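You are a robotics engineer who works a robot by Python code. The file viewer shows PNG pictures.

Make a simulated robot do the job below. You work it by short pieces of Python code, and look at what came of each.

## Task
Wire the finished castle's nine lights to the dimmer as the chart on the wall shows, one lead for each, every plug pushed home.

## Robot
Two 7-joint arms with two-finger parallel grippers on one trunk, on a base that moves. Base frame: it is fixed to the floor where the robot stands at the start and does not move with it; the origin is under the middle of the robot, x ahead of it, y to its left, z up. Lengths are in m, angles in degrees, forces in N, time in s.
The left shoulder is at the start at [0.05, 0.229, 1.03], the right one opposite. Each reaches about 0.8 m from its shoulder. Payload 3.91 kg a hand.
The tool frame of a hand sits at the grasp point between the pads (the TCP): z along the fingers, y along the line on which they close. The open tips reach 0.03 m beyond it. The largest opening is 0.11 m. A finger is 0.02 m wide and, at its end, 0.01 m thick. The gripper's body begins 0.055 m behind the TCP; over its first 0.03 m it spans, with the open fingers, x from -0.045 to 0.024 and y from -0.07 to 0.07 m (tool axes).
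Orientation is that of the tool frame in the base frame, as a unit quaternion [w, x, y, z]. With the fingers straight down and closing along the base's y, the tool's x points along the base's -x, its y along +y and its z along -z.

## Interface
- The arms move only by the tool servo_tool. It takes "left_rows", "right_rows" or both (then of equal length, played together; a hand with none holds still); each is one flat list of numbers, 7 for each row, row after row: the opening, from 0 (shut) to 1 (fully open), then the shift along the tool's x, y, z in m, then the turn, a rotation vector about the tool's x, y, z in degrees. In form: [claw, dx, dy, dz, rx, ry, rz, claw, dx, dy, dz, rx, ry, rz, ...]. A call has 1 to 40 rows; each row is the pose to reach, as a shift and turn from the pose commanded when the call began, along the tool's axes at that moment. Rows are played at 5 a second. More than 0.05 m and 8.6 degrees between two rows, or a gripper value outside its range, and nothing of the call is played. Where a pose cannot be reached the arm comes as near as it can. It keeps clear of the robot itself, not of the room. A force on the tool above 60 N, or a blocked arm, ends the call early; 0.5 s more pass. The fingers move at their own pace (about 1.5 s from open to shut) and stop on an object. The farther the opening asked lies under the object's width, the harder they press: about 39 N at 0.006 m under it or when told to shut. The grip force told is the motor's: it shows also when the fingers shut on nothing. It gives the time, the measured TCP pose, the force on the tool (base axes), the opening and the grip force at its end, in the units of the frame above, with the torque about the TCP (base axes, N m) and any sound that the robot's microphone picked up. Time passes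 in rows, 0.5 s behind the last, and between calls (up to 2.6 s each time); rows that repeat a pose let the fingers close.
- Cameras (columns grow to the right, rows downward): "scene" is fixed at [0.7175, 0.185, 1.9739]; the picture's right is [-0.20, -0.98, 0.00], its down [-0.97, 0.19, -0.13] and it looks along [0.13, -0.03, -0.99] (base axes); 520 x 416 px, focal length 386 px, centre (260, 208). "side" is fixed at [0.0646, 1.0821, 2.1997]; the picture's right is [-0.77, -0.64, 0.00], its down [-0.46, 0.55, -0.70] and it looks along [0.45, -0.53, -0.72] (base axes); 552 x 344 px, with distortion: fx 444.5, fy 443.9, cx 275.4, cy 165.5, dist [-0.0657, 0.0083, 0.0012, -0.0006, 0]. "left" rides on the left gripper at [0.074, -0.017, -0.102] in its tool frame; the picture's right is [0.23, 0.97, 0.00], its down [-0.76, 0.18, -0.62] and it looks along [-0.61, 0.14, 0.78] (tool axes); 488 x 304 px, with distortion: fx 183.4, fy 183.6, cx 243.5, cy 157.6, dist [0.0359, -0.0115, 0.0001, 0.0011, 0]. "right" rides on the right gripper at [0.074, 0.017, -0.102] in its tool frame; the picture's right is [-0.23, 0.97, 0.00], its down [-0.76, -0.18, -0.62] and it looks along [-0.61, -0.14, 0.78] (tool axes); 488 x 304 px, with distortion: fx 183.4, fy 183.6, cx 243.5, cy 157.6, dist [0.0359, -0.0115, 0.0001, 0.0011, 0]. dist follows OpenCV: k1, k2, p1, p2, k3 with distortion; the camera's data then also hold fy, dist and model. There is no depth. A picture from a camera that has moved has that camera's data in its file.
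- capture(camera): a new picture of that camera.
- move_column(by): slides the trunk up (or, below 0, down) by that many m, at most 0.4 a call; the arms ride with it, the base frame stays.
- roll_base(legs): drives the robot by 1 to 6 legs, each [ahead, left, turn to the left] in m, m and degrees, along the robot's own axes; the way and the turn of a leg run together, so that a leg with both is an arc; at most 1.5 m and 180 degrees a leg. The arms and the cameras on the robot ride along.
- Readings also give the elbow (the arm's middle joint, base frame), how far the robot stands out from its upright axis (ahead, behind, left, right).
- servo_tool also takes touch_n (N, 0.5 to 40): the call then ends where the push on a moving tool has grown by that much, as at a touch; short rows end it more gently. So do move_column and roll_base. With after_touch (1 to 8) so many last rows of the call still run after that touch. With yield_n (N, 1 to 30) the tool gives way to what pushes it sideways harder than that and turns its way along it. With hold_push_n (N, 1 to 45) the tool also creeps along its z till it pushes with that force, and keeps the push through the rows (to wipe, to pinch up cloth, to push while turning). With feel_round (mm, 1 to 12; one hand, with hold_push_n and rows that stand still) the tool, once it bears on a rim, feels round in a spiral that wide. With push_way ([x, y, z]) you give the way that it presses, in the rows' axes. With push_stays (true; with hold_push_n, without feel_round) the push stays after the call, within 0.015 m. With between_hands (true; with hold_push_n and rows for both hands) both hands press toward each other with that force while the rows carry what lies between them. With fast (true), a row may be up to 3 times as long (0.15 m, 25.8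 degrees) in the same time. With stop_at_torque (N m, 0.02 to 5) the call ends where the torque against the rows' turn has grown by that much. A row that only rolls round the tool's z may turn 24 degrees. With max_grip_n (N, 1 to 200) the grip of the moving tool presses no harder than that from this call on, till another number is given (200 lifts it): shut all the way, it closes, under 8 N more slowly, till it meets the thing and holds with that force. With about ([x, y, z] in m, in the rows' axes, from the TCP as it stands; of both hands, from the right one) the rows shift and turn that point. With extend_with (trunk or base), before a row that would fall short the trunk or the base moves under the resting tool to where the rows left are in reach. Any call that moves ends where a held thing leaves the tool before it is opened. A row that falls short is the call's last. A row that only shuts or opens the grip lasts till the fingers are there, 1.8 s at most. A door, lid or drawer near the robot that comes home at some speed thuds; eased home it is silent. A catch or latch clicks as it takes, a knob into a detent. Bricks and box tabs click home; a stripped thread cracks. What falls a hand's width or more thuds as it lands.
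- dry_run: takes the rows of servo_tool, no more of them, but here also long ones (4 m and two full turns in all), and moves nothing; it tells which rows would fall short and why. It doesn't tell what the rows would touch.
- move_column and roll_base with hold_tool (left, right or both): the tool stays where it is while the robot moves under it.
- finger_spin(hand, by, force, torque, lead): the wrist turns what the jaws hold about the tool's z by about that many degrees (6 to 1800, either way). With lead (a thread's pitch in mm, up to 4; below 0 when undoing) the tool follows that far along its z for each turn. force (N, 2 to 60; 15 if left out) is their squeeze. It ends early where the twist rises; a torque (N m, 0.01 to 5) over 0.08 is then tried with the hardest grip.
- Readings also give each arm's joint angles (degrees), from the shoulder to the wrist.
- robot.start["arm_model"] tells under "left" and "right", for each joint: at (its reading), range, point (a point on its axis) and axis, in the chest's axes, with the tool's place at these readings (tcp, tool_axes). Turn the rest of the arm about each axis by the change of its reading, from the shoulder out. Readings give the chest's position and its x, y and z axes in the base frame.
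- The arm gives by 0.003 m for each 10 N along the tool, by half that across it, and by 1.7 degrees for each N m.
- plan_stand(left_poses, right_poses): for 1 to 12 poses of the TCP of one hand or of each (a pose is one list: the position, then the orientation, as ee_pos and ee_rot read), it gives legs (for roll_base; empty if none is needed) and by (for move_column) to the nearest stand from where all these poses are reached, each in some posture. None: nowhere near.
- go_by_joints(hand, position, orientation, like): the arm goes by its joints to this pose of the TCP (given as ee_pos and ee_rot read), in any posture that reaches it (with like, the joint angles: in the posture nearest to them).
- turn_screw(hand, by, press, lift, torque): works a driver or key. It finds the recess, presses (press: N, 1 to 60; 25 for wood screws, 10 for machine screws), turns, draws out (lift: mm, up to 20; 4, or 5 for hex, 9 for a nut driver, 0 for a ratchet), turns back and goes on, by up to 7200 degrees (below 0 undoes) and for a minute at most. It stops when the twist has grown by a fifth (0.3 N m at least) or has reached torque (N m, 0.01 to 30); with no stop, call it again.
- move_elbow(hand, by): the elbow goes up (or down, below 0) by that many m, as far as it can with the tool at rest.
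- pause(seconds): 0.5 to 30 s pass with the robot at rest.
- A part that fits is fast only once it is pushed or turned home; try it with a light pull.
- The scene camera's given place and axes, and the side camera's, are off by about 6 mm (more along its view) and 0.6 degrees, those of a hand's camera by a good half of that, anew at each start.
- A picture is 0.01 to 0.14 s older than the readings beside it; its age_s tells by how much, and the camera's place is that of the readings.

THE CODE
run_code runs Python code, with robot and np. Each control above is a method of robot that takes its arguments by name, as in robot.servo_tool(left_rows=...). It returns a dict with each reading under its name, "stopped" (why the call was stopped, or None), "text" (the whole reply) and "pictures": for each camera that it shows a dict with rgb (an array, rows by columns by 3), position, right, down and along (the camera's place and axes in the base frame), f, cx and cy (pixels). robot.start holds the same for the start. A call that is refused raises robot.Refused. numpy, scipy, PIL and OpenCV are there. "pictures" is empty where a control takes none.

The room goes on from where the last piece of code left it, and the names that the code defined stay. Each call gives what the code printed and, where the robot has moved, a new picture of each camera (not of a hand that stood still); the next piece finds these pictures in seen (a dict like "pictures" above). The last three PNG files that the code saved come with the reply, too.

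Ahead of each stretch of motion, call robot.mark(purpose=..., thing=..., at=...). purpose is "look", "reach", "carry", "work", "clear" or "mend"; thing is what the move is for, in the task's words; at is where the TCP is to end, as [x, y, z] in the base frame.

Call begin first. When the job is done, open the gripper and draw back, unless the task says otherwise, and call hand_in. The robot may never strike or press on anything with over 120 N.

Request:
begin()

```text
The code runs in /workdir/runs/start0.
clock: 0.0
left_ee_pos: [0.4782, 0.197, 1.0082]
left_ee_rot: [0.0, -0.001, 1.0, -0.001]
left_ft_force: [0.4, 0.5, -0.9]
left_torque: [0.01, 0.03, 0.02]
left_opening: 0.1099
left_finger_force: 0.1
left_joint angles: [97.0, 37.9, -69.0, 89.7, 95.9, -115.2, 54.2]
left_elbow: [0.3056, 0.4075, 1.0692]
right_ee_pos: [0.3247, -0.1359, 1.0577]
right_ee_rot: [0.001, -0.001, 1.0, -0.001]
right_ft_force: [0.7, -0.3, -0.3]
right_torque: [-0.03, -0.02, -0.01]
right_opening: 0.1101
right_finger_force: 0.2
right_joint angles: [106.3, 37.2, -64.1, 114.8, -60.7, 115.2, -92.7]
right_elbow: [0.2945, -0.4015, 1.111]
trunk travel left (down, up): [-0.25, 0.253]
robot x, y, heading: [-0.0038, -0.0027, 0.4]
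stands out: [0.525, 0.295, 0.476, 0.471]
chest position: [-0.0009, 0.0001, 1.03]
chest axes: [[1.0, 0.0, 0.0], [0.0, 1.0, 0.0], [0.0, 0.0, 1.0]]
at 0 s; pictures: scene, right, left, side
```

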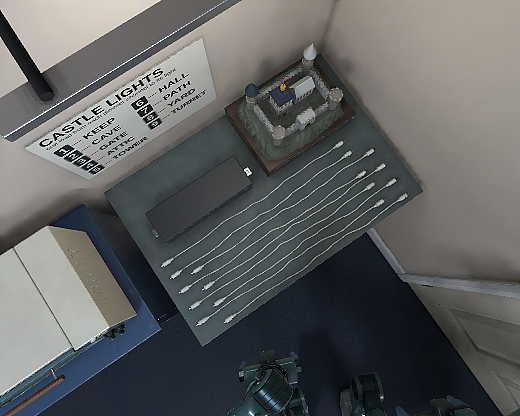

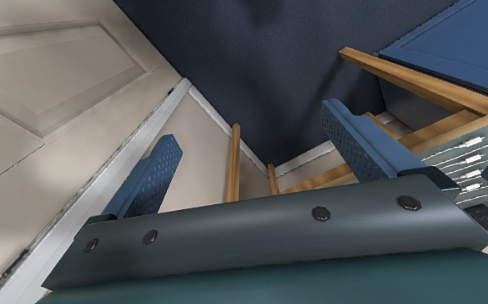

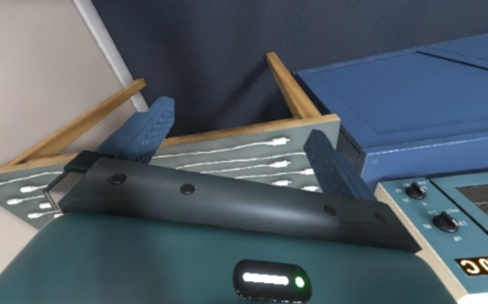

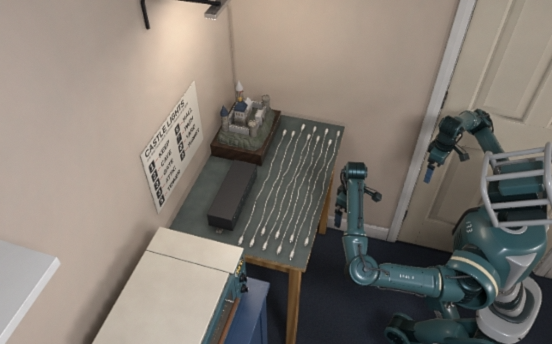

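```python
import cv2, numpy as np
from PIL import Image
print(robot.start.keys())
P=robot.start['pictures']
for k,v in P.items():
    print(k,{a:b for a,b in v.items() if a!='rgb'})
print(robot.start['arm_model'])
def up(img,box,s,name):
    x0,y0,x1,y1=box
    Image.fromarray(img[y0:y1,x0:x1]).resize(((x1-x0)*s,(y1-y0)*s),Image.LANCZOS).save(name)
up(P['scene']['rgb'],(10,20,240,200),5,'a.png')
up(P['scene']['rgb'],(100,30,430,350),4,'b.png')
up(P['side']['rgb'],(130,70,360,290),5,'c.png')
```

```text
dict_keys(['stopped', 'text', 'clock', 'left_ee_pos', 'left_ee_rot', 'left_ft_force', 'left_torque', 'left_opening', 'left_finger_force', 'left_joint angles', 'left_elbow', 'right_ee_pos', 'right_ee_rot', 'right_ft_force', 'right_torque', 'right_opening', 'right_finger_force', 'right_joint angles', 'right_elbow', 'trunk travel left (down, up)', 'robot x, y, heading', 'stands out', 'chest position', 'chest axes', 'pictures', 'arm_model'])
scene {'position': array([0.7175, 0.185 , 1.9739]), 'right': array([-0.1954, -0.9807,  0.    ]), 'down': array([-0.9722,  0.1937, -0.1312]), 'along': array([ 0.1287, -0.0256, -0.9914]), 'f': 386.1, 'cx': 260.0, 'cy': 208.0, 'age_s': 0.096}
right {'position': array([ 0.2509, -0.1173,  1.1583]), 'right': array([2.255e-01, 9.742e-01, 5.000e-04]), 'down': array([ 0.7612, -0.1764,  0.6241]), 'along': array([ 0.6081, -0.1404, -0.7813]), 'f': 183.4, 'cx': 243.5, 'cy': 157.6, 'fy': 183.6, 'dist': array([ 0.0359, -0.0115,  0.0001,  0.0011,  0.    ]), 'model': 'radial', 'age_s': 0.015}
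left {'position': array([0.404 , 0.1797, 1.1108]), 'right': array([-2.274e-01,  9.738e-01, -2.000e-04]), 'down': array([0.7617, 0.1779, 0.623 ]), 'along': array([ 0.6067,  0.1415, -0.7823]), 'f': 183.4, 'cx': 243.5, 'cy': 157.6, 'fy': 183.6, 'dist': array([ 0.0359, -0.0115,  0.0001,  0.0011,  0.    ]), 'model': 'radial', 'age_s': 0.044}
side {'position': array([0.0646, 1.0821, 2.1997]), 'right': array([-0.7685, -0.6399,  0.    ]), 'down': array([-0.4597,  0.552 , -0.6957]), 'along': array([ 0.4452, -0.5346, -0.7184]), 'f': 444.5, 'cx': 275.4, 'cy': 165.5, 'fy': 443.9, 'dist': array([-0.0657,  0.0083,  0.0012, -0.0006,  0.    ]), 'model': 'radial', 'age_s': 0.057}
{'left': {'at': [96.95, 37.92, -69.02, 89.75, 95.94, -115.17, 54.18], 'range': [[-66.0, 170.0], [-23.0, 147.0], [-147.0, 147.0], [2.0, 144.0], [-164.0, 164.0], [-115.0, 115.0], [-172.0, 172.0]], 'point': [[0.05, 0.1646, 0.0], [0.05, 0.229, 0.0], [0.1228, 0.2862, 0.0089], [0.3033, 0.4048, 0.0381], [0.3698, 0.3467, 0.0808], [0.4778, 0.197, 0.1675], [0.4778, 0.197, 0.1125]], 'axis': [[0.0, -1.0, 0.0], [-0.121, 0.0, 0.9927], [-0.7831, -0.6146, -0.0955], [0.3314, -0.2824, -0.9002], [-0.5298, 0.7339, -0.4252], [-0.8108, -0.5853, 0.0], [0.0, 0.0, 1.0]], 'slides': [False, False, False, False, False, False, False], 'tcp': [0.4778, 0.197, -0.0225], 'tool_axes': [[-1.0, -0.0001, 0.0], [-0.0001, 1.0, 0.0], [0.0, 0.0, -1.0]]}, 'right': {'at': [106.29, 37.21, -64.14, 114.75, -60.74, 115.16, -92.7], 'range': [[-66.0, 170.0], [-23.0, 147.0], [-147.0, 147.0], [2.0, 144.0], [-164.0, 164.0], [-115.0, 115.0], [-172.0, 172.0]], 'point': [[0.05, -0.1646, 0.0], [0.05, -0.229, 0.0], [0.1211, -0.2852, 0.0208], [0.295, -0.4021, 0.0807], [0.3164, -0.3203, 0.1304], [0.3252, -0.1359, 0.2171], [0.3251, -0.1359, 0.1621]], 'axis': [[0.0, -1.0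, 0.0], [0.2805, 0.0, -0.9598], [0.7645, -0.6047, 0.2234], [-0.5056, -0.3474, 0.7897], [0.0431, 0.904, 0.4253], [-0.9989, 0.0475, 0.0003], [-0.0003, 0.0001, -1.0]], 'slides': [False, False, False, False, False, False, False], 'tcp': [0.3251, -0.1359, 0.0271], 'tool_axes': [[-1.0, 0.0005, 0.0003], [0.0005, 1.0, 0.0001], [-0.0003, 0.0001, -1.0]]}}
at 0 s; pictures: a.png, b.png, c.png
```

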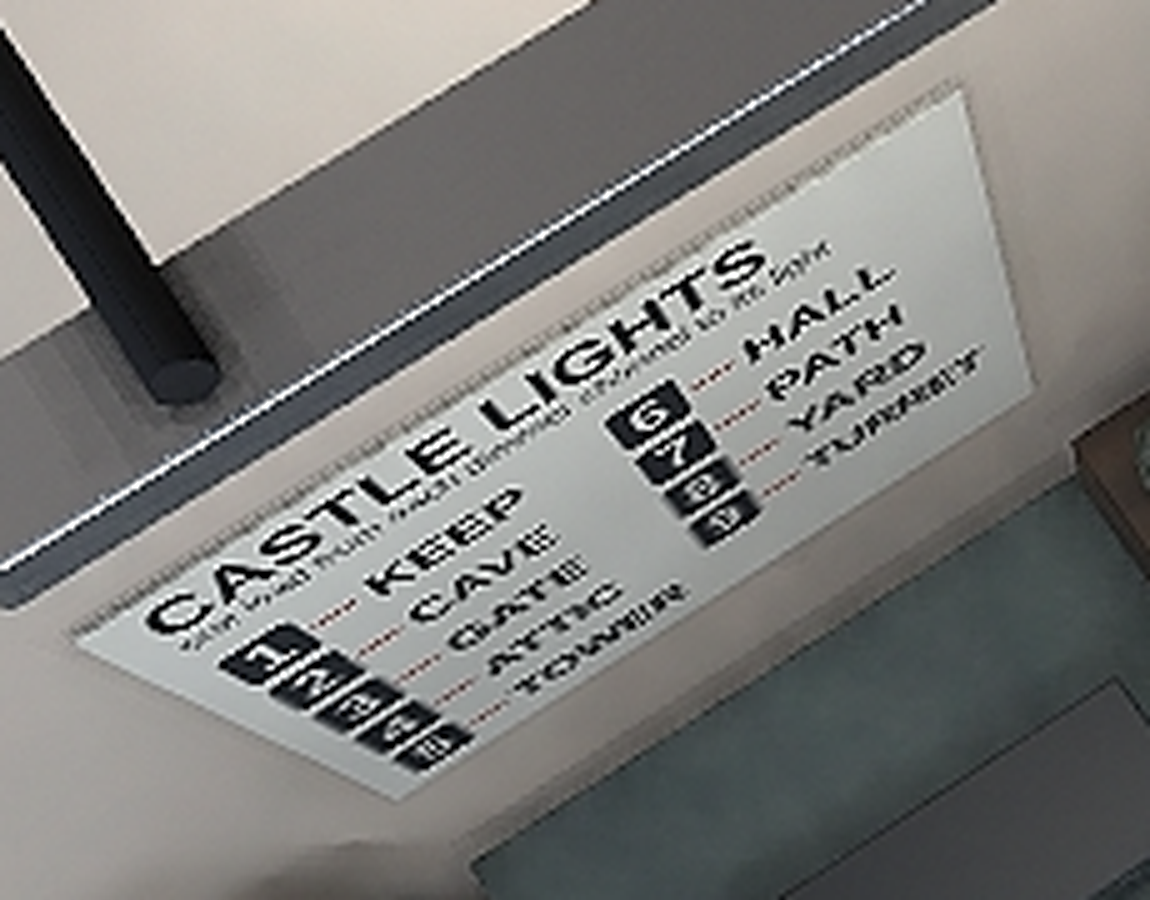

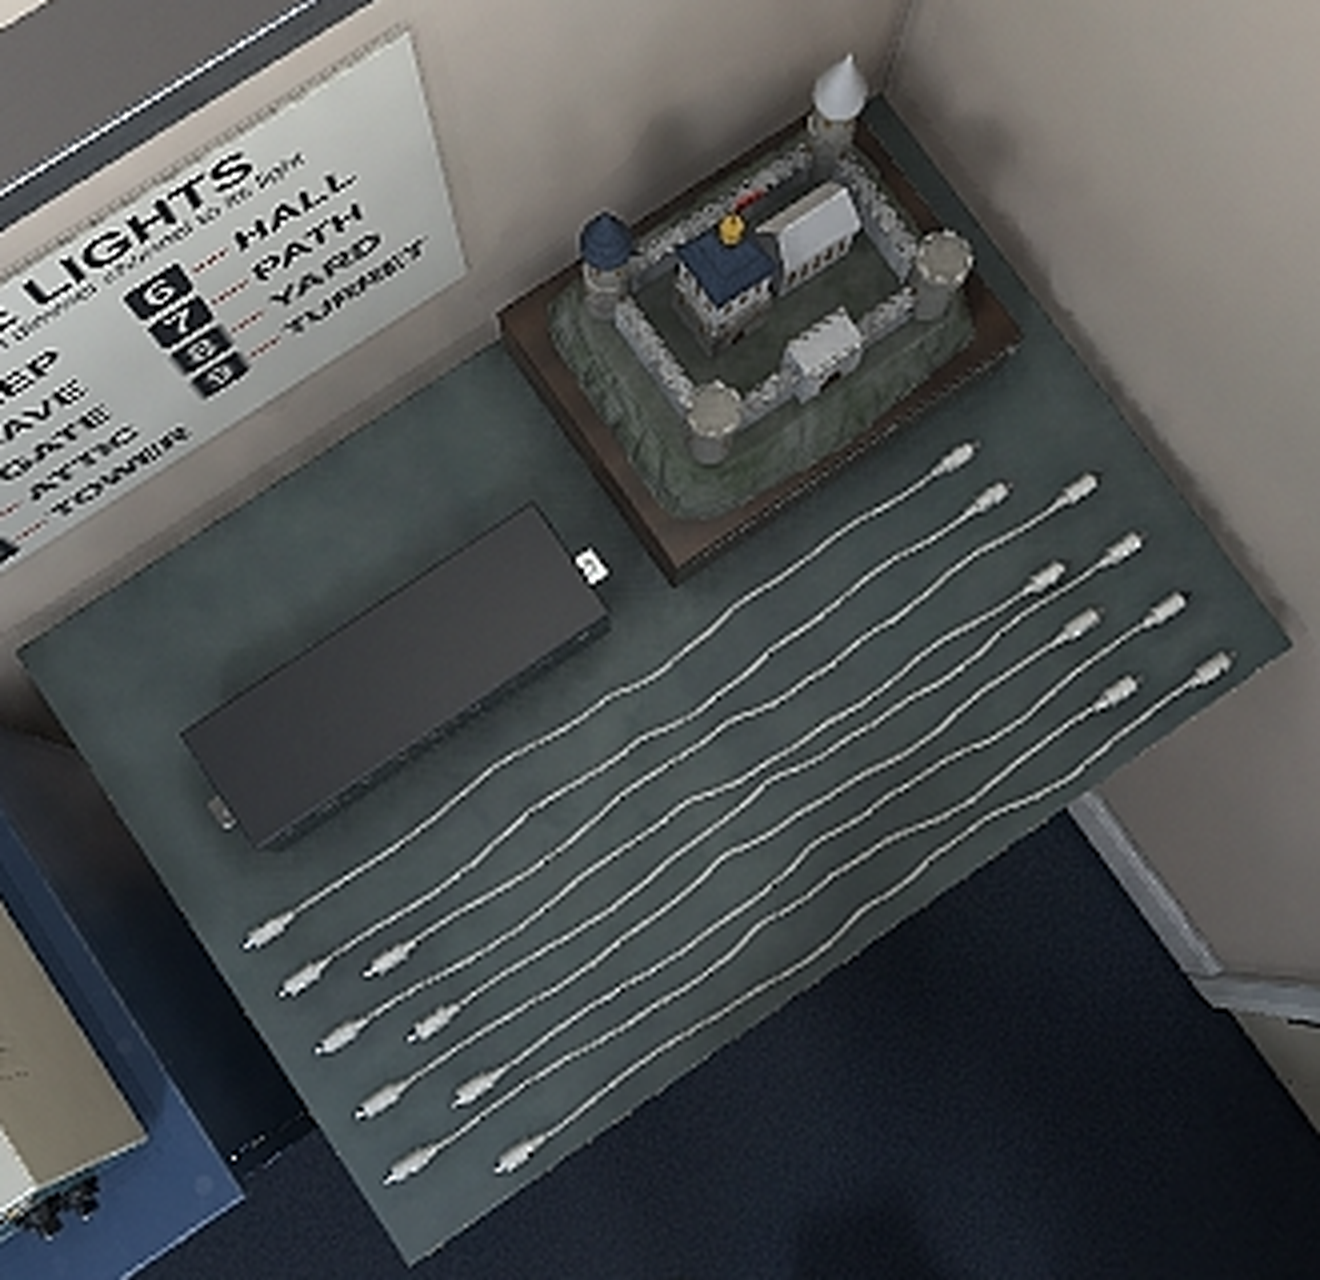

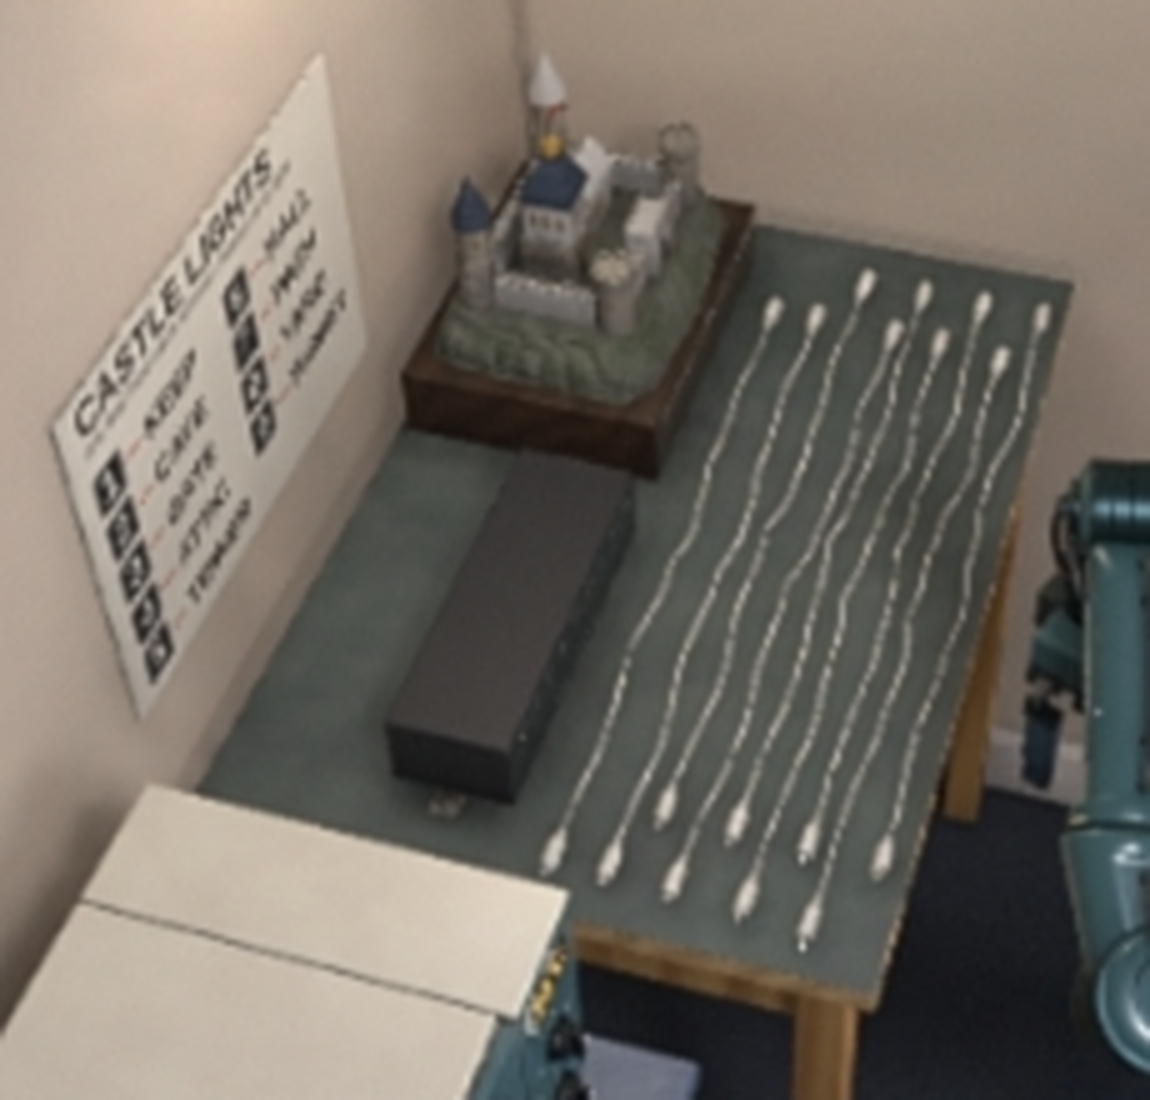

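```python
from scipy.spatial.transform import Rotation as Rot
np.set_printoptions(precision=4,suppress=True,linewidth=160)
def Kd(c):
    K=np.array([[c['f'],0,c['cx']],[0,c.get('fy',c['f']),c['cy']],[0,0,1.]])
    return K,np.array(c.get('dist',np.zeros(5)),float)
def camR(c): return np.array([c['right'],c['down'],c['along']],float)
def ray(c,uv):
    K,d=Kd(c)
    n=cv2.undistortPoints(np.array(uv,float).reshape(1,1,2),K,d).ravel()
    v=camR(c).T@np.array([n[0],n[1],1.]); return np.array(c['position'],float),v/np.linalg.norm(v)
def proj(c,X):
    K,d=Kd(c); X=np.array(X,float).reshape(-1,3)
    Xc=(X-c['position'])@camR(c).T
    return cv2.projectPoints(Xc,np.zeros(3),np.zeros(3),K,d)[0].reshape(-1,2)
def tri(*obs):
    A=np.zeros((3,3));b=np.zeros(3);rs=[]
    for c,uv in obs:
        o,v=ray(c,uv);M=np.eye(3)-np.outer(v,v);A+=M;b+=M@o;rs.append((o,M))
    X=np.linalg.solve(A,b)
    return X,[round(float(np.linalg.norm(M@(X-o))),4) for o,M in rs]
def onz(c,uv,z):
    o,v=ray(c,uv);return o+v*(z-o[2])/v[2]
sb=lambda x,y:(100+x/4-.5,30+y/4-.5)
sc=lambda x,y:(130+x/5-.5,70+y/5-.5)
S0=P['scene'];D0=P['side']
for n,a,b in [('tNL',(410,1266),(878,1005)),('tNR',(1292,645),(1072,283)),('dim TFL',(258,848),(510,752)),('dim TBL',(181,736),(388,725)),('dim TBR',(533,503),(521,453)),('dim TFR',(609,615),(634,472)),('cas TFL',(676,572),(657,428)),('cas TBL',(498,315),(403,375)),('cas TFR',(1021,333),(754,205)),('p1L',(266,932),(555,848)),('p1R',(957,459),(773,312)),('p9L',(514,1157),(883,857)),('p9R',(1213,668),(1043,318)),('spire',(850,55),(545,52)),('blue',(606,212),(468,178))]:
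    print(n,tri((S0,sb(*a)),(D0,sc(*b))))
```

```text
tNL (array([0.507 , 0.3931, 0.8331]), [0.0029, 0.0029])
tNR (array([ 0.8211, -0.3255,  0.8468]), [0.001, 0.001])
dim TFL (array([0.8145, 0.4338, 0.9067]), [0.0023, 0.0023])
dim TBL (array([0.9011, 0.4733, 0.9065]), [0.0029, 0.0029])
dim TBR (array([1.0198, 0.2036, 0.9036]), [0.0005, 0.0005])
dim TFR (array([0.9281, 0.1664, 0.9119]), [0.0003, 0.0003])
cas TFL (array([0.9496, 0.114 , 0.9088]), [0.0005, 0.0005])
cas TBL (array([1.1602, 0.202 , 0.9066]), [0.0011, 0.0011])
cas TFR (array([ 1.0733, -0.164 ,  0.9087]), [0.0003, 0.0003])
p1L (array([0.7589, 0.4501, 0.8551]), [0.0023, 0.0023])
p1R (array([ 1.0075, -0.1134,  0.8488]), [0.0008, 0.0008])
p9L (array([0.5702, 0.3046, 0.8559]), [0.0021, 0.0021])
p9R (array([ 0.8144, -0.2644,  0.8486]), [0.0006, 0.0006])
spire (array([ 1.2106, -0.0444,  1.0815]), [0.0003, 0.0003])
blue (array([1.1399, 0.1228, 1.0804]), [0.0007, 0.0007])
at 0 s; pictures: none, as the robot has not moved
```

```python
up(D0['rgb'],(0,0,552,344),3,'a.png')
up(S0['rgb'],(0,0,520,416),3,'b.png')
L0=P['left'];R0=P['right']
im=np.vstack([L0['rgb'][::-1,::-1],R0['rgb'][::-1,::-1]])
up(im,(0,0,488,608),2,'c.png')
```

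```text
at 0 s; pictures: a.png, b.png, c.png
```

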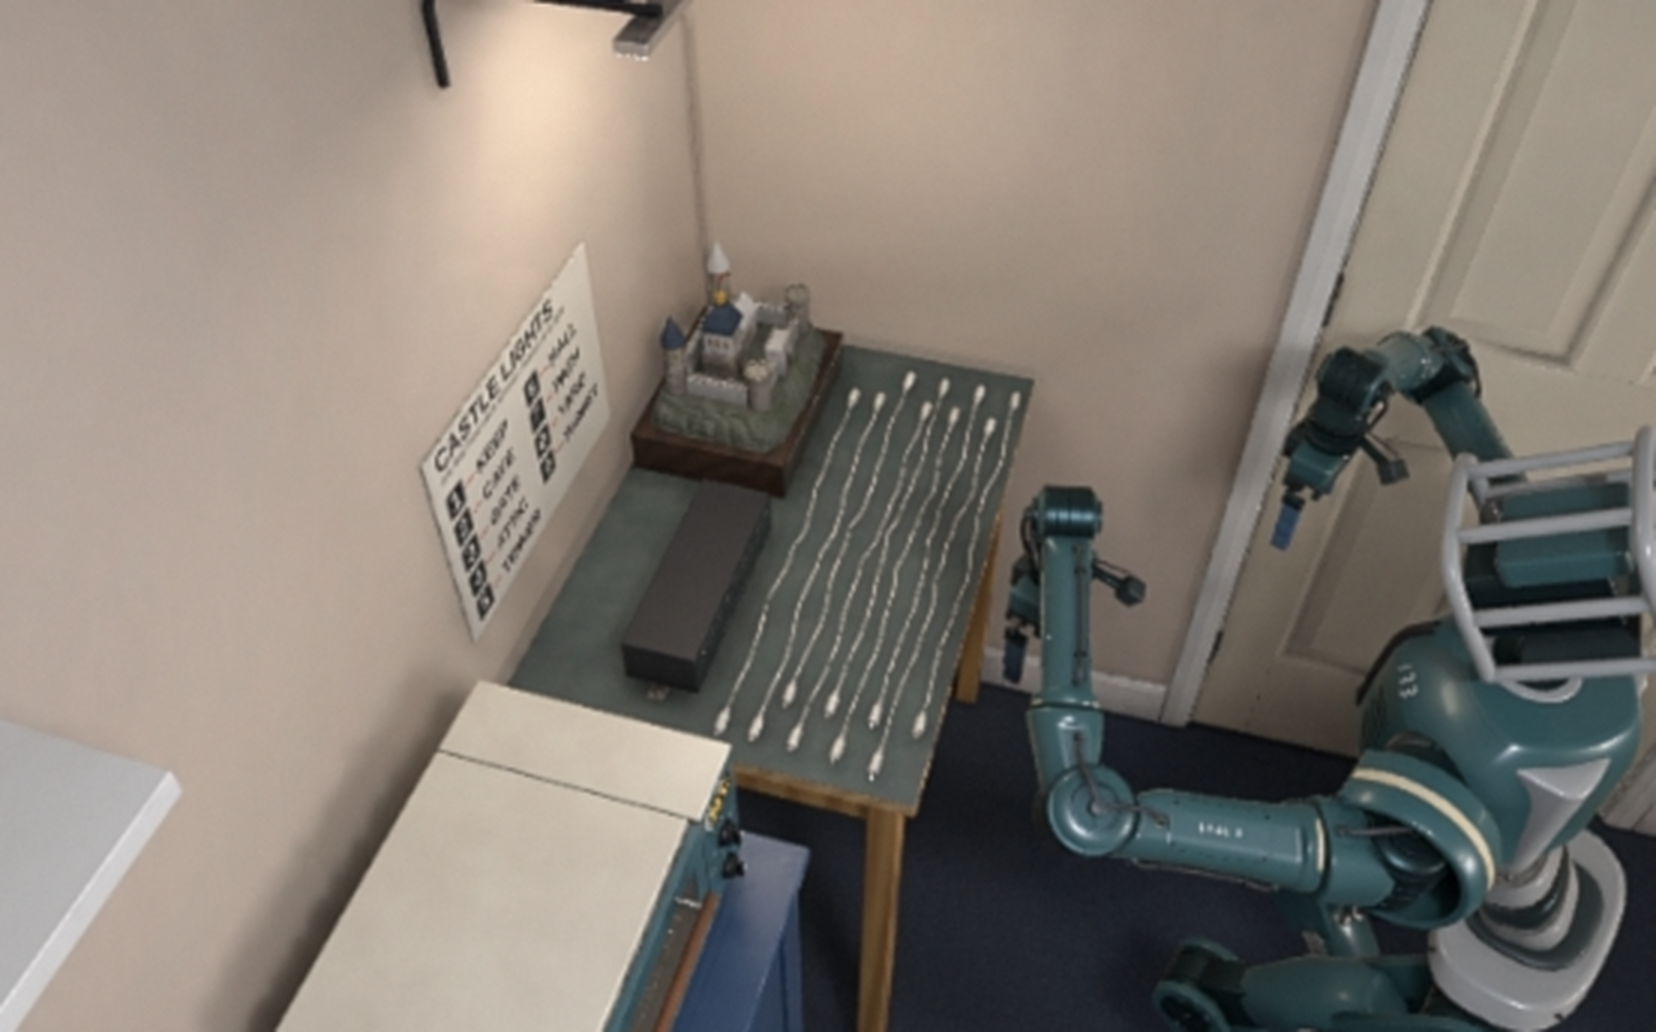

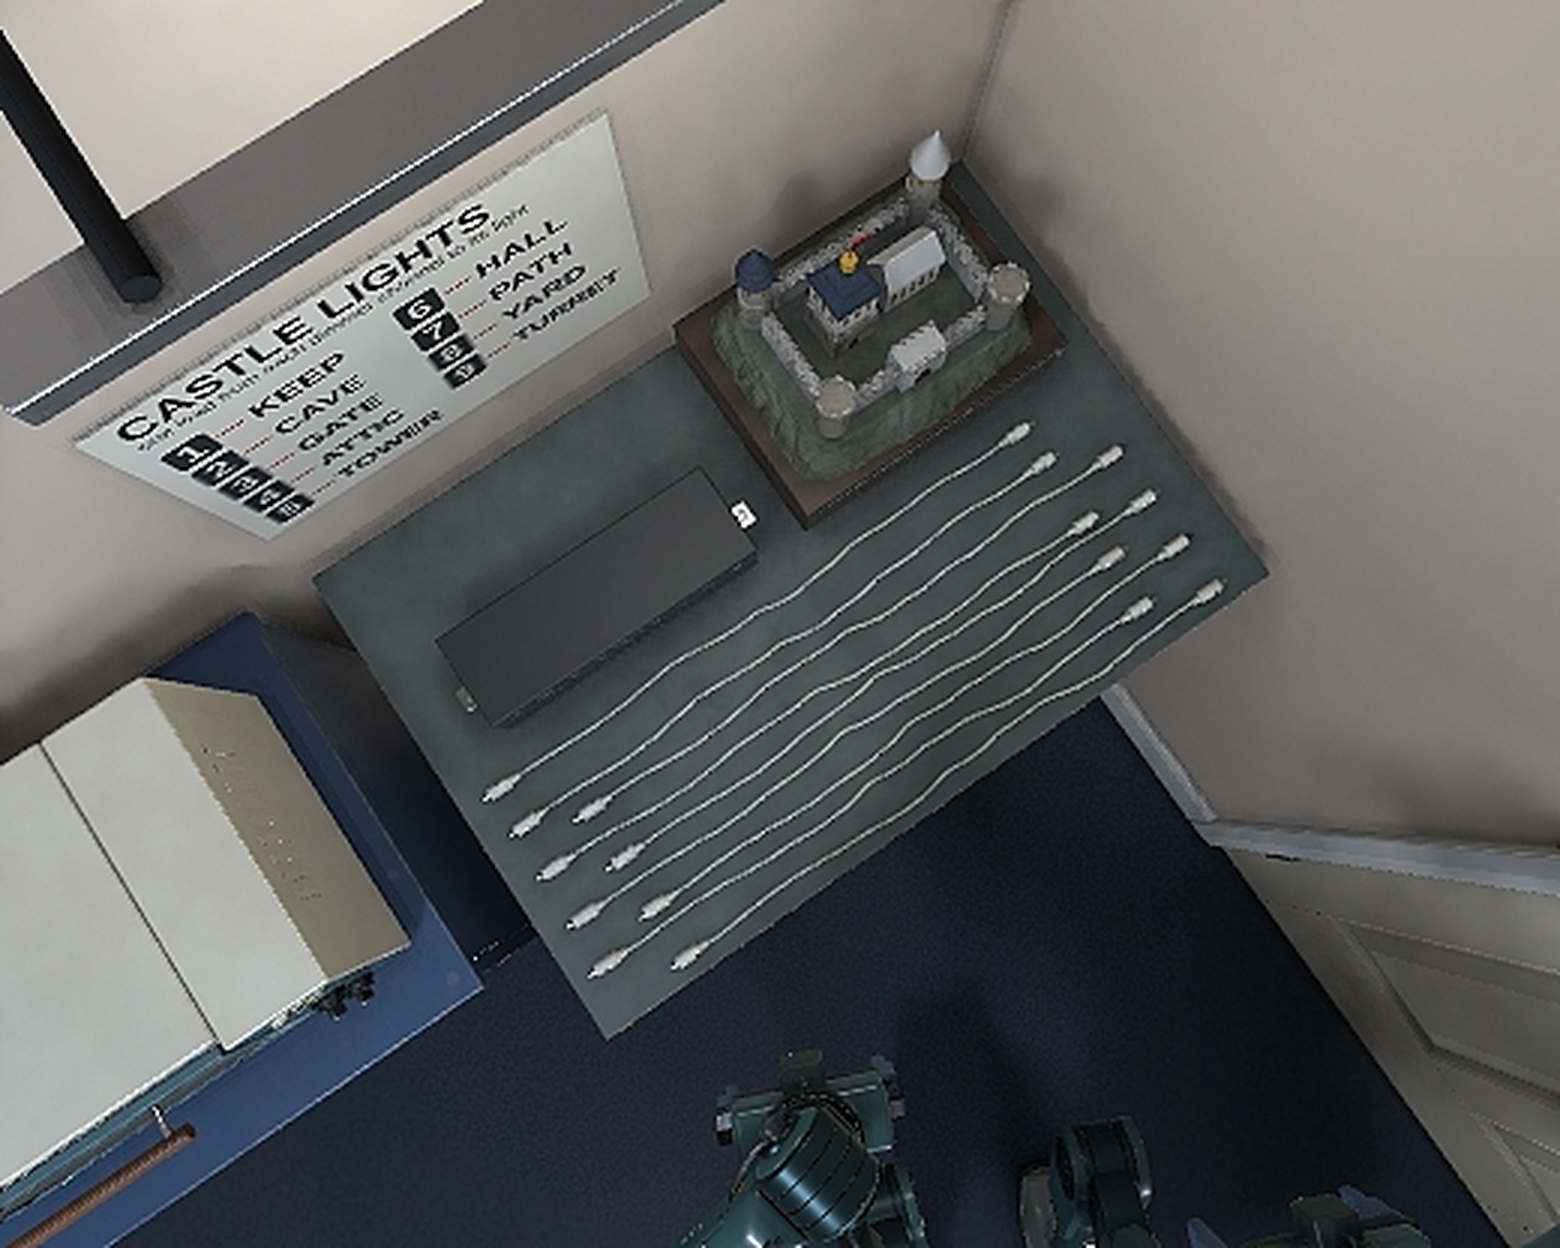

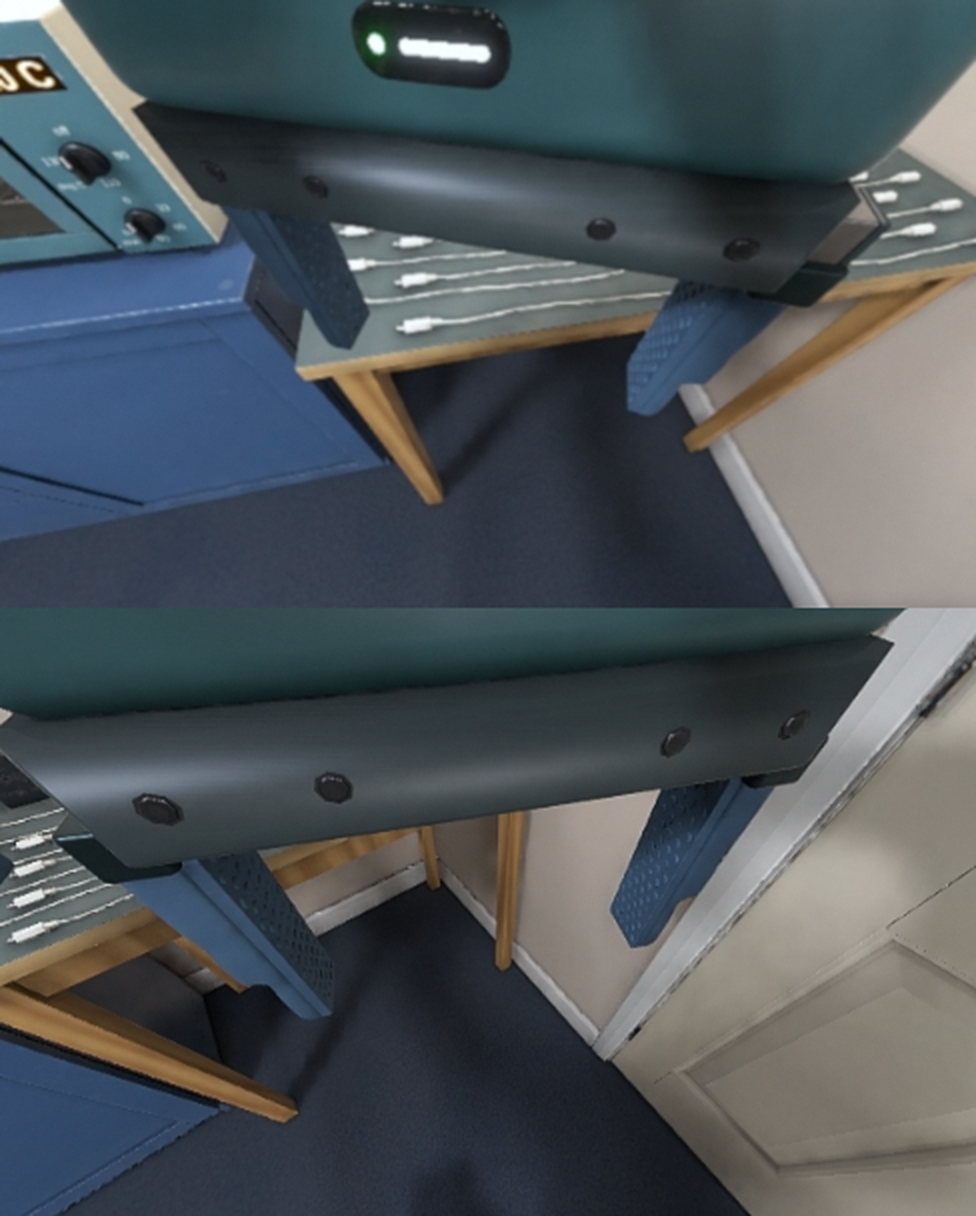

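```python
TH=np.radians(23.6)
def Rz(a): return Rot.from_rotvec([0,0,a]).as_matrix()
RT=Rz(TH)
T=lambda X:np.array(X)@RT      # base -> table axes (u,v,z)
B=lambda X:np.array(X)@RT.T
s3=lambda x,y:(x/3-.5,y/3-.5)
for n,a,b in [('oven TFR',(326,980),(730,743)),('oven TBR',(146,678),(482,682)),('cab FR',(482,988),(808,850)),('doorframe foot',(1212,843),(1165,722)),('lamp end',(5,412),(617,48))]:
    X,e=tri((S0,s3(*a)),(D0,s3(*b)));print(n,T(X),e)
for n,a in [('floor wall',(1100,700)),('frame',(1212,843)),('door',(1230,860)),('door2',(1500,1240))]:
    print(n,T(onz(S0,s3(*a),0)))
print('wheel',onz(D0,s3(1155,995),0.08),onz(S0,s3(1100,1118),0.08),onz(S0,s3(1150,1170),0.08))
lf=lambda x,y:(487-(x/2-.5),303-(y/2-.5))
rf=lambda x,y:(487-(x/2-.5),303-((y-608)/2-.5))
print('legL',T(onz(L0,lf(432,503),0)),T(onz(R0,rf(290,1120),0)))
print('legR',T(onz(L0,lf(692,452),0)),T(onz(R0,rf(503,969),0)))
print('wall',T(onz(R0,rf(606,1060),0)),T(onz(R0,rf(745,1214),0)),T(onz(R0,rf(440,880),0)))
AM=robot.start['arm_model']
def fk(h,q,pts=False):
    m=AM[h];M=np.eye(4);out=[]
    for i in range(7):
        p=np.array(m['point'][i]);out.append(M[:3,:3]@p+M[:3,3])
        a=np.array(m['axis'][i]);a=a/np.linalg.norm(a)
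        R=Rot.from_rotvec(a*np.radians(q[i]-m['at'][i])).as_matrix()
        Mi=np.eye(4);Mi[:3,:3]=R;Mi[:3,3]=p-R@p;M=M@Mi
    tcp=M[:3,:3]@np.array(m['tcp'])+M[:3,3];R=M[:3,:3]@np.array(m['tool_axes']).T
    return (tcp,R,out) if pts else (tcp,R)
for h in ['left','right']:
    print(fk(h,[0]*7,True))
```

```text
oven TFR [0.804  0.2589 1.0498] [0.0025, 0.0025]
oven TBR [1.0871 0.2557 1.0426] [0.0032, 0.0032]
cab FR [0.7307 0.2325 0.8227] [0.0019, 0.0019]
doorframe foot [ 0.2645 -0.6235  0.0751] [0.0144, 0.0144]
lamp end [0.9501 0.0055 1.6582] [0.0078, 0.0078]
floor wall [ 0.5305 -0.6392  0.    ]
frame [ 0.2313 -0.6491  0.    ]
door [ 0.1918 -0.6567  0.    ]
door2 [-0.5306 -0.6447  0.    ]
wheel [0.2385 0.0338 0.08  ] [ 0.1055 -0.2001  0.08  ] [ 0.0152 -0.2584  0.08  ]
legL [0.64   0.1159 0.    ] [0.6346 0.1218 0.    ]
legR [ 0.6344 -0.6234  0.    ] [ 0.6451 -0.6166  0.    ]
wall [ 0.2263 -0.6778  0.    ] [-0.2005 -0.6812  0.    ] [ 1.1324 -0.6609  0.    ]
(array([ 0.0501,  0.2289, -0.8   ]), array([[-1.    ,  0.0001,  0.0001],
       [ 0.0001,  1.    , -0.0001],
       [-0.0001, -0.0001, -1.    ]]), [array([0.05  , 0.1646, 0.    ]), array([0.05 , 0.229, 0.   ]), array([ 0.05  ,  0.2291, -0.093 ]), array([ 0.0701,  0.229 , -0.31  ]), array([ 0.0501,  0.229 , -0.4061]), array([ 0.05  ,  0.2289, -0.61  ]), array([ 0.05  ,  0.2289, -0.665 ])])
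(array([ 0.0501, -0.229 , -0.8   ]), array([[-1.    ,  0.0001,  0.0001],
       [ 0.0001,  1.    ,  0.    ],
       [-0.0001,  0.    , -1.    ]]), [array([ 0.05  , -0.1646,  0.    ]), array([ 0.05 , -0.229,  0.   ]), array([ 0.05 , -0.229, -0.093]), array([ 0.07  , -0.2289, -0.31  ]), array([ 0.05 , -0.229, -0.406]), array([ 0.05  , -0.2289, -0.61  ]), array([ 0.05 , -0.229, -0.665])])
at 0 s; pictures: none, as the robot has not moved
```

```python
from scipy.optimize import least_squares
def toolR(psi,t,roll=0):
    """in table axes: plug direction psi (deg from +u toward +v), lean t back over the cable, roll about plug axis"""
    p=np.radians(psi);t=np.radians(t)
    d=np.array([np.cos(p),np.sin(p),0]);u=np.array([0,0,1.])
    z=np.sin(t)*d-np.cos(t)*u;x=-np.cos(t)*d-np.sin(t)*u;y=np.cross(z,x)
    return Rot.from_rotvec(d*np.radians(roll)).as_matrix()@np.column_stack([x,y,z])
def ik(h,p,R,q0,ely=None):
    rg=np.array(AM[h]['range'])
    def f(q):
        t,Rq,pts=fk(h,q,True)
        r=[(t-p)*100,Rot.from_matrix(Rq@R.T).as_rotvec()*20,(q-q0)*0.0003]
        if ely is not None: r.append([(pts[3][1]-ely)*3])
        return np.concatenate(r)
    s=least_squares(f,np.clip(q0,rg[:,0]+2.1,rg[:,1]-2.1),bounds=(rg[:,0]+2,rg[:,1]-2))
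    t,Rq,pts=fk(h,s.x,True)
    return s.x,np.linalg.norm(t-p),pts[3]
def test(st,zc,t=22):
    for h,sg in [('left',1),('right',-1)]:
        q0=np.array(AM[h]['at'])
        tg=[((0.877,0.11,.85),90),((0.64,0.05,.85),90),((0.67,0.11,.85),90),((0.89,0.05,.875),0),((0.89,-0.2,.875),0)] if h=='left' else [((0.877,-.507,.85),-90),((0.64,-.57,.85),-90),((0.82,-.57,.85),-90),((0.67,-.5,.85),-90),((0.89,-.55,.875),0),((0.89,-0.3,.875),0)]
        for g,psi in tg:
            R=toolR(psi,t);p=np.array(g)-R[:,2]*0.024-np.array([st[0],st[1],zc])
            q,e,el=ik(h,p,R,q0,sg*0.31)
            print(h,g,psi,np.round(q),round(e,4),np.round(el+[st[0],st[1],zc],3))
test((0.31,-0.13),1.23)
r=robot.dry_run(right_rows=[1,-0.1,0,0.1,0,-20,0]);print(r)
```

```text
left (0.877, 0.11, 0.85) 90 [ 58.  18. -63.  58.  38. -99. 123.] 0.0 [0.619 0.181 1.078]
left (0.64, 0.05, 0.85) 90 [  47.   35.  -79.  116.   48. -113.  166.] 0.0001 [0.558 0.259 1.052]
left (0.67, 0.11, 0.85) 90 [  38.   41.  -64.  114.   41. -113.  150.] 0.0001 [0.518 0.289 1.042]
left (0.89, 0.05, 0.875) 0 [ 36.  17. -31.  84.  22. -88.  27.] 0.0 [0.55  0.18  0.998]
left (0.89, -0.2, 0.875) 0 [ 71.  -6. -90.  54.  53. -70.  66.] 0.0002 [0.649 0.048 1.129]
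right (0.877, -0.507, 0.85) -90 [  47.   24.  -33.   58. -162.   98.  -80.] 0.0 [ 0.581 -0.477  1.046]
right (0.64, -0.57, 0.85) -90 [  -7.   39.    2.  116. -162.  109.  -81.] 0.0 [ 0.353 -0.555  0.989]
right (0.82, -0.57, 0.85) -90 [  34.   34.  -23.   74. -162.  101.  -85.] 0.0 [ 0.522 -0.524  1.023]
right (0.67, -0.5, 0.85) -90 [   7.   41.  -19.  114. -158.  113.  -66.] 0.0002 [ 0.408 -0.557  0.995]
right (0.89, -0.55, 0.875) 0 [  40.   48.  -36.   73. -127.   70. -170.] 0.0001 [ 0.511 -0.582  1.075]
right (0.89, -0.3, 0.875) 0 [  37.   17.  -33.   84. -157.   88. -151.] 0.0 [ 0.554 -0.441  1.002]
{'stopped': None, 'text': 'every row is in reach', 'every row is in reach': '', 'pictures': {}}
at 0 s; pictures: scene, side
```

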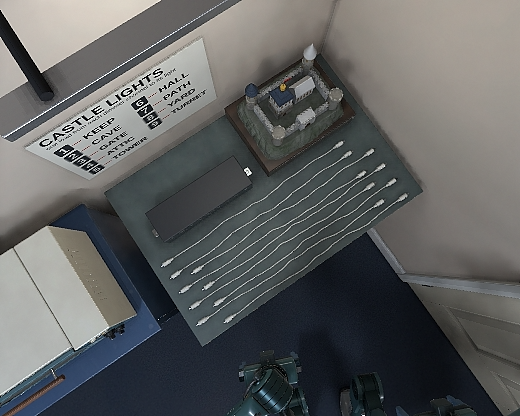

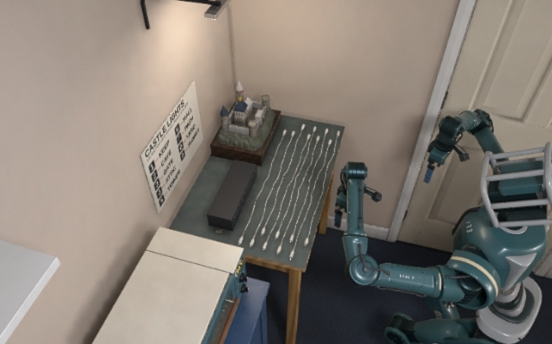

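```python
def test(st,zc,t=22,ely=(0.33,-0.27)):
    for h,sg in [('left',0),('right',1)]:
        q0=np.array([47,24,-33,70,30,-98,80.])
        tg=[((0.877,0.11,.85),90),((0.64,0.05,.85),90),((0.67,0.11,.85),90),((0.89,0.05,.875),0),((0.89,-0.2,.875),0)] if h=='left' else [((0.877,-.507,.85),-90),((0.64,-.57,.85),-90),((0.82,-.57,.85),-90),((0.67,-.5,.85),-90),((0.89,-.55,.875),0),((0.89,-0.3,.875),0)]
        for g,psi in tg:
            R=toolR(psi,t);p=np.array(g)-R[:,2]*0.024-np.array([st[0],st[1],zc])
            q,e,el=ik(h,p,R,q0,ely[sg])
            print(h,g,psi,np.round(q),round(e,4),np.round(el+[st[0],st[1],zc],3))
test((0.31,-0.13),1.26)
print()
test((0.30,-0.10),1.26)
```

```text
left (0.877, 0.11, 0.85) 90 [ 67.  19. -88.  53.  58. -86. 129.] 0.0 [0.636 0.182 1.143]
left (0.64, 0.05, 0.85) 90 [  38.   33.  -73.  112.   39. -113.  160.] 0.0 [0.533 0.251 1.051]
left (0.67, 0.11, 0.85) 90 [  28.   37.  -55.  110.   30. -113.  143.] 0.0001 [0.491 0.271 1.036]
left (0.89, 0.05, 0.875) 0 [ 38.  21. -40.  81.  27. -81.  32.] 0.0 [0.552 0.2   1.038]
left (0.89, -0.2, 0.875) 0 [ 67.  -7. -90.  49.  50. -67.  65.] 0.0002 [0.642 0.04  1.143]
right (0.877, -0.507, 0.85) -90 [ 41.   8.   0.  53. -16. -93.  84.] 0.0 [ 0.578 -0.4    1.042]
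right (0.64, -0.57, 0.85) -90 [  -2.    6.   21.  112.  -15. -104.   65.] 0.0 [ 0.37  -0.4    0.952]
right (0.82, -0.57, 0.85) -90 [ 31.   7.  16.  70. -24. -94.  69.] 0.0 [ 0.536 -0.4    1.007]
right (0.67, -0.5, 0.85) -90 [   1.    7.    6.  111.  -16. -109.   78.] 0.0 [ 0.386 -0.4    0.953]
right (0.89, -0.55, 0.875) 0 [ 36.   6.  30.  70.  -2. -85. -30.] 0.0 [ 0.554 -0.401  1.021]
right (0.89, -0.3, 0.875) 0 [ 31.   9. -23.  81.  12. -86.  20.] 0.0 [ 0.534 -0.4    1.006]

left (0.877, 0.11, 0.85) 90 [ 68.  13. -89.  46.  59. -86. 129.] 0.0001 [0.634 0.179 1.145]
left (0.64, 0.05, 0.85) 90 [  42.   27.  -76.  108.   41. -113.  163.] 0.0 [0.544 0.255 1.052]
left (0.67, 0.11, 0.85) 90 [  34.   33.  -62.  107.   33. -113.  147.] 0.0 [0.508 0.283 1.041]
left (0.89, 0.05, 0.875) 0 [ 46.  22. -53.  77.  33. -77.  41.] 0.0 [0.569 0.23  1.064]
left (0.89, -0.2, 0.875) 0 [ 68. -17. -90.  34.  53. -64.  60.] 0.0004 [0.62  0.021 1.15 ]
right (0.877, -0.507, 0.85) -90 [ 45.   7.   8.  46. -22. -88.  79.] 0.0 [ 0.582 -0.371  1.057]
right (0.64, -0.57, 0.85) -90 [   2.    6.   26.  107.  -16. -102.   60.] 0.0 [ 0.381 -0.37   0.954]
right (0.82, -0.57, 0.85) -90 [ 36.   6.  23.  63. -29. -89.  64.] 0.0 [ 0.545 -0.37   1.022]
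right (0.67, -0.5, 0.85) -90 [   4.    7.   12.  107.  -16. -107.   73.] 0.0 [ 0.389 -0.37   0.955]
right (0.89, -0.55, 0.875) 0 [ 43.   5.  40.  62.  -9. -82. -38.] 0.0 [ 0.57  -0.371  1.045]
right (0.89, -0.3, 0.875) 0 [ 31.   9. -17.  79.  11. -85.  14.] 0.0 [ 0.525 -0.37   1.007]
at 0 s; pictures: none, as the robot has not moved
```

```python
ST=dict(robot.start)
def upd(r):
    for k,v in r.items():
        if k!='pictures': ST[k]=v
    return r
def q2R(q): return Rot.from_quat([q[1],q[2],q[3],q[0]]).as_matrix()
def R2q(R): q=Rot.from_matrix(R).as_quat(); return [float(q[3]),float(q[0]),float(q[1]),float(q[2])]
def pose(h): return T(ST[h+'_ee_pos']),RT.T@q2R(ST[h+'_ee_rot'])
L=lambda a:[float(x) for x in a]
# right arm: working posture in robot axes (robot still at the origin)
Rr=toolR(0,50);pr=np.array([0.50,-0.27,1.05])
q,e,el=ik('right',pr-[0,0,1.26],Rr,np.array([20,8,0,90,0,-70,0.]),-0.27);print(q,e,el)
q0=np.array(AM['right']['at'])
for s in np.linspace(0,1,6): 
    t,Rq,pts=fk('right',q0+(q-q0)*s,True);print(t+[0,0,1.26],pts[3]+[0,0,1.26])
robot.mark(purpose="look",thing="sockets of the castle and the dimmer",at=L(pr))
r=upd(robot.move_column(by=0.23));print(r['text'])
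try:
    r=upd(robot.go_by_joints(hand='right',position=L(pr),orientation=R2q(Rr),like=L(q)));print(r['text'])
except robot.Refused as ex: print('refused',ex)
```

```text
[ 12.6747   7.3297   4.3518 124.5073   8.4719 -87.4245   0.5797] 9.723324071719152e-08 [ 0.1369 -0.27   -0.2954]
[ 0.3251 -0.1359  1.2871] [ 0.295  -0.4021  1.3407]
[0.2616 0.0018 1.3298] [ 0.3234 -0.3765  1.2611]
[0.2857 0.0103 1.4648] [ 0.322  -0.3504  1.1719]
[ 0.437  -0.0962  1.493 ] [ 0.2884 -0.3239  1.0848]
[ 0.5604 -0.2164  1.3129] [ 0.2244 -0.2971  1.0121]
[ 0.5  -0.27  1.05] [ 0.1369 -0.27    0.9646]
clock: 3.3
left_ee_pos: [0.4778, 0.1974, 1.2365]
left_ee_rot: [0.0, -0.001, 1.0, -0.001]
left_ft_force: [-0.1, 0.1, 0.5]
left_torque: [-0.01, 0.0, 0.01]
left_opening: 0.1099
left_finger_force: 0.1
left_joint angles: [97.3, 37.9, -69.2, 89.6, 96.2, -115.2, 54.2]
left_elbow: [0.3036, 0.4051, 1.296]
right_ee_pos: [0.325, -0.1366, 1.2867]
right_ee_rot: [0.001, -0.001, 1.0, -0.001]
right_ft_force: [0.1, 0.1, -0.2]
right_torque: [-0.01, 0.01, -0.03]
right_opening: 0.1101
right_finger_force: 0.0
right_joint angles: [106.5, 37.1, -64.1, 114.6, -60.6, 115.3, -92.7]
right_elbow: [0.2944, -0.3995, 1.3395]
trunk travel left (down, up): [-0.48, 0.023]
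robot x, y, heading: [-0.0038, -0.0027, 0.4]
stands out: [0.525, 0.295, 0.476, 0.47]
chest position: [0.0002, 0.0004, 1.258]
chest axes: [[1.0, 0.0, 0.0], [0.0, 1.0, 0.0], [0.0, 0.0, 1.0]]
clock: 8.1
left_ee_pos: [0.4782, 0.1969, 1.2371]
left_ee_rot: [0.0, -0.001, 1.0, -0.001]
left_ft_force: [0.4, 0.0, -0.1]
left_torque: [-0.03, 0.0, -0.01]
left_opening: 0.1099
left_finger_force: 0.0
left_joint angles: [97.0, 38.0, -69.3, 89.8, 96.0, -114.9, 54.2]
left_elbow: [0.3018, 0.4053, 1.2996]
right_ee_pos: [0.4997, -0.2708, 1.0506]
right_ee_rot: [0.424, 0.003, 0.906, 0.001]
right_ft_force: [-0.2, 0.4, 0.2]
right_torque: [-0.01, 0.0, -0.02]
right_opening: 0.1101
right_finger_force: 0.3
right_joint angles: [22.0, 50.7, -26.8, 124.6, 24.4, -73.6, 44.9]
right_elbow: [0.1425, -0.4618, 1.0812]
trunk travel left (down, up): [-0.48, 0.023]
robot x, y, heading: [-0.0038, -0.0027, 0.4]
stands out: [0.529, 0.295, 0.476, 0.537]
chest position: [0.0002, 0.0004, 1.2607]
chest axes: [[1.0, 0.0, 0.0001], [0.0, 1.0, 0.0001], [-0.0001, -0.0001, 1.0]]
at 8 s; pictures: scene, right, left, side
```

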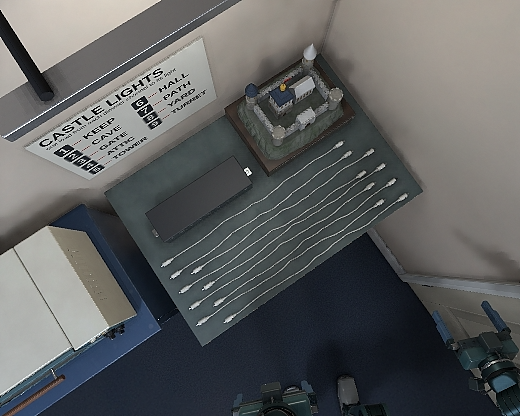

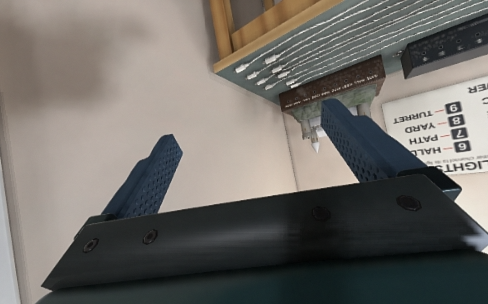

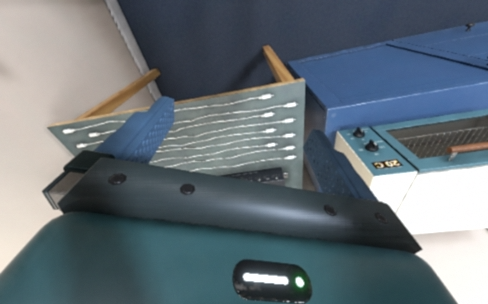

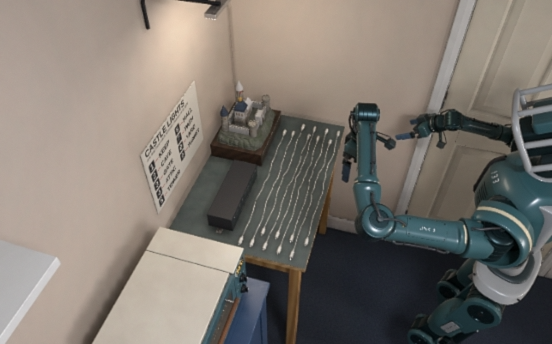

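```python
r=upd(robot.move_elbow(hand='right',by=-0.11));print(r['text'])
```

```text
clock: 9.5
left_ee_pos: [0.4783, 0.1973, 1.2372]
left_ee_rot: [0.0, -0.001, 1.0, -0.001]
left_ft_force: [0.2, 0.1, 0.5]
left_torque: [-0.03, 0.01, 0.01]
left_opening: 0.1099
left_finger_force: 0.1
left_joint angles: [97.1, 38.0, -69.3, 89.8, 96.1, -115.0, 54.2]
left_elbow: [0.3018, 0.4053, 1.2996]
right_ee_pos: [0.4999, -0.2703, 1.0509]
right_ee_rot: [0.423, 0.001, 0.906, 0.002]
right_ft_force: [-1.4, -0.2, 0.3]
right_torque: [-0.02, 0.03, -0.03]
right_opening: 0.1101
right_finger_force: 0.0
right_joint angles: [12.2, 15.5, 0.0, 124.6, 12.3, -85.7, 8.9]
right_elbow: [0.133, -0.3117, 0.9687]
trunk travel left (down, up): [-0.48, 0.023]
robot x, y, heading: [-0.0038, -0.0027, 0.4]
stands out: [0.529, 0.295, 0.477, 0.368]
chest position: [0.0004, 0.0009, 1.2602]
chest axes: [[1.0, 0.0, 0.0], [0.0, 1.0, -0.0004], [0.0, 0.0004, 1.0]]
at 10 s; pictures: scene, side
```

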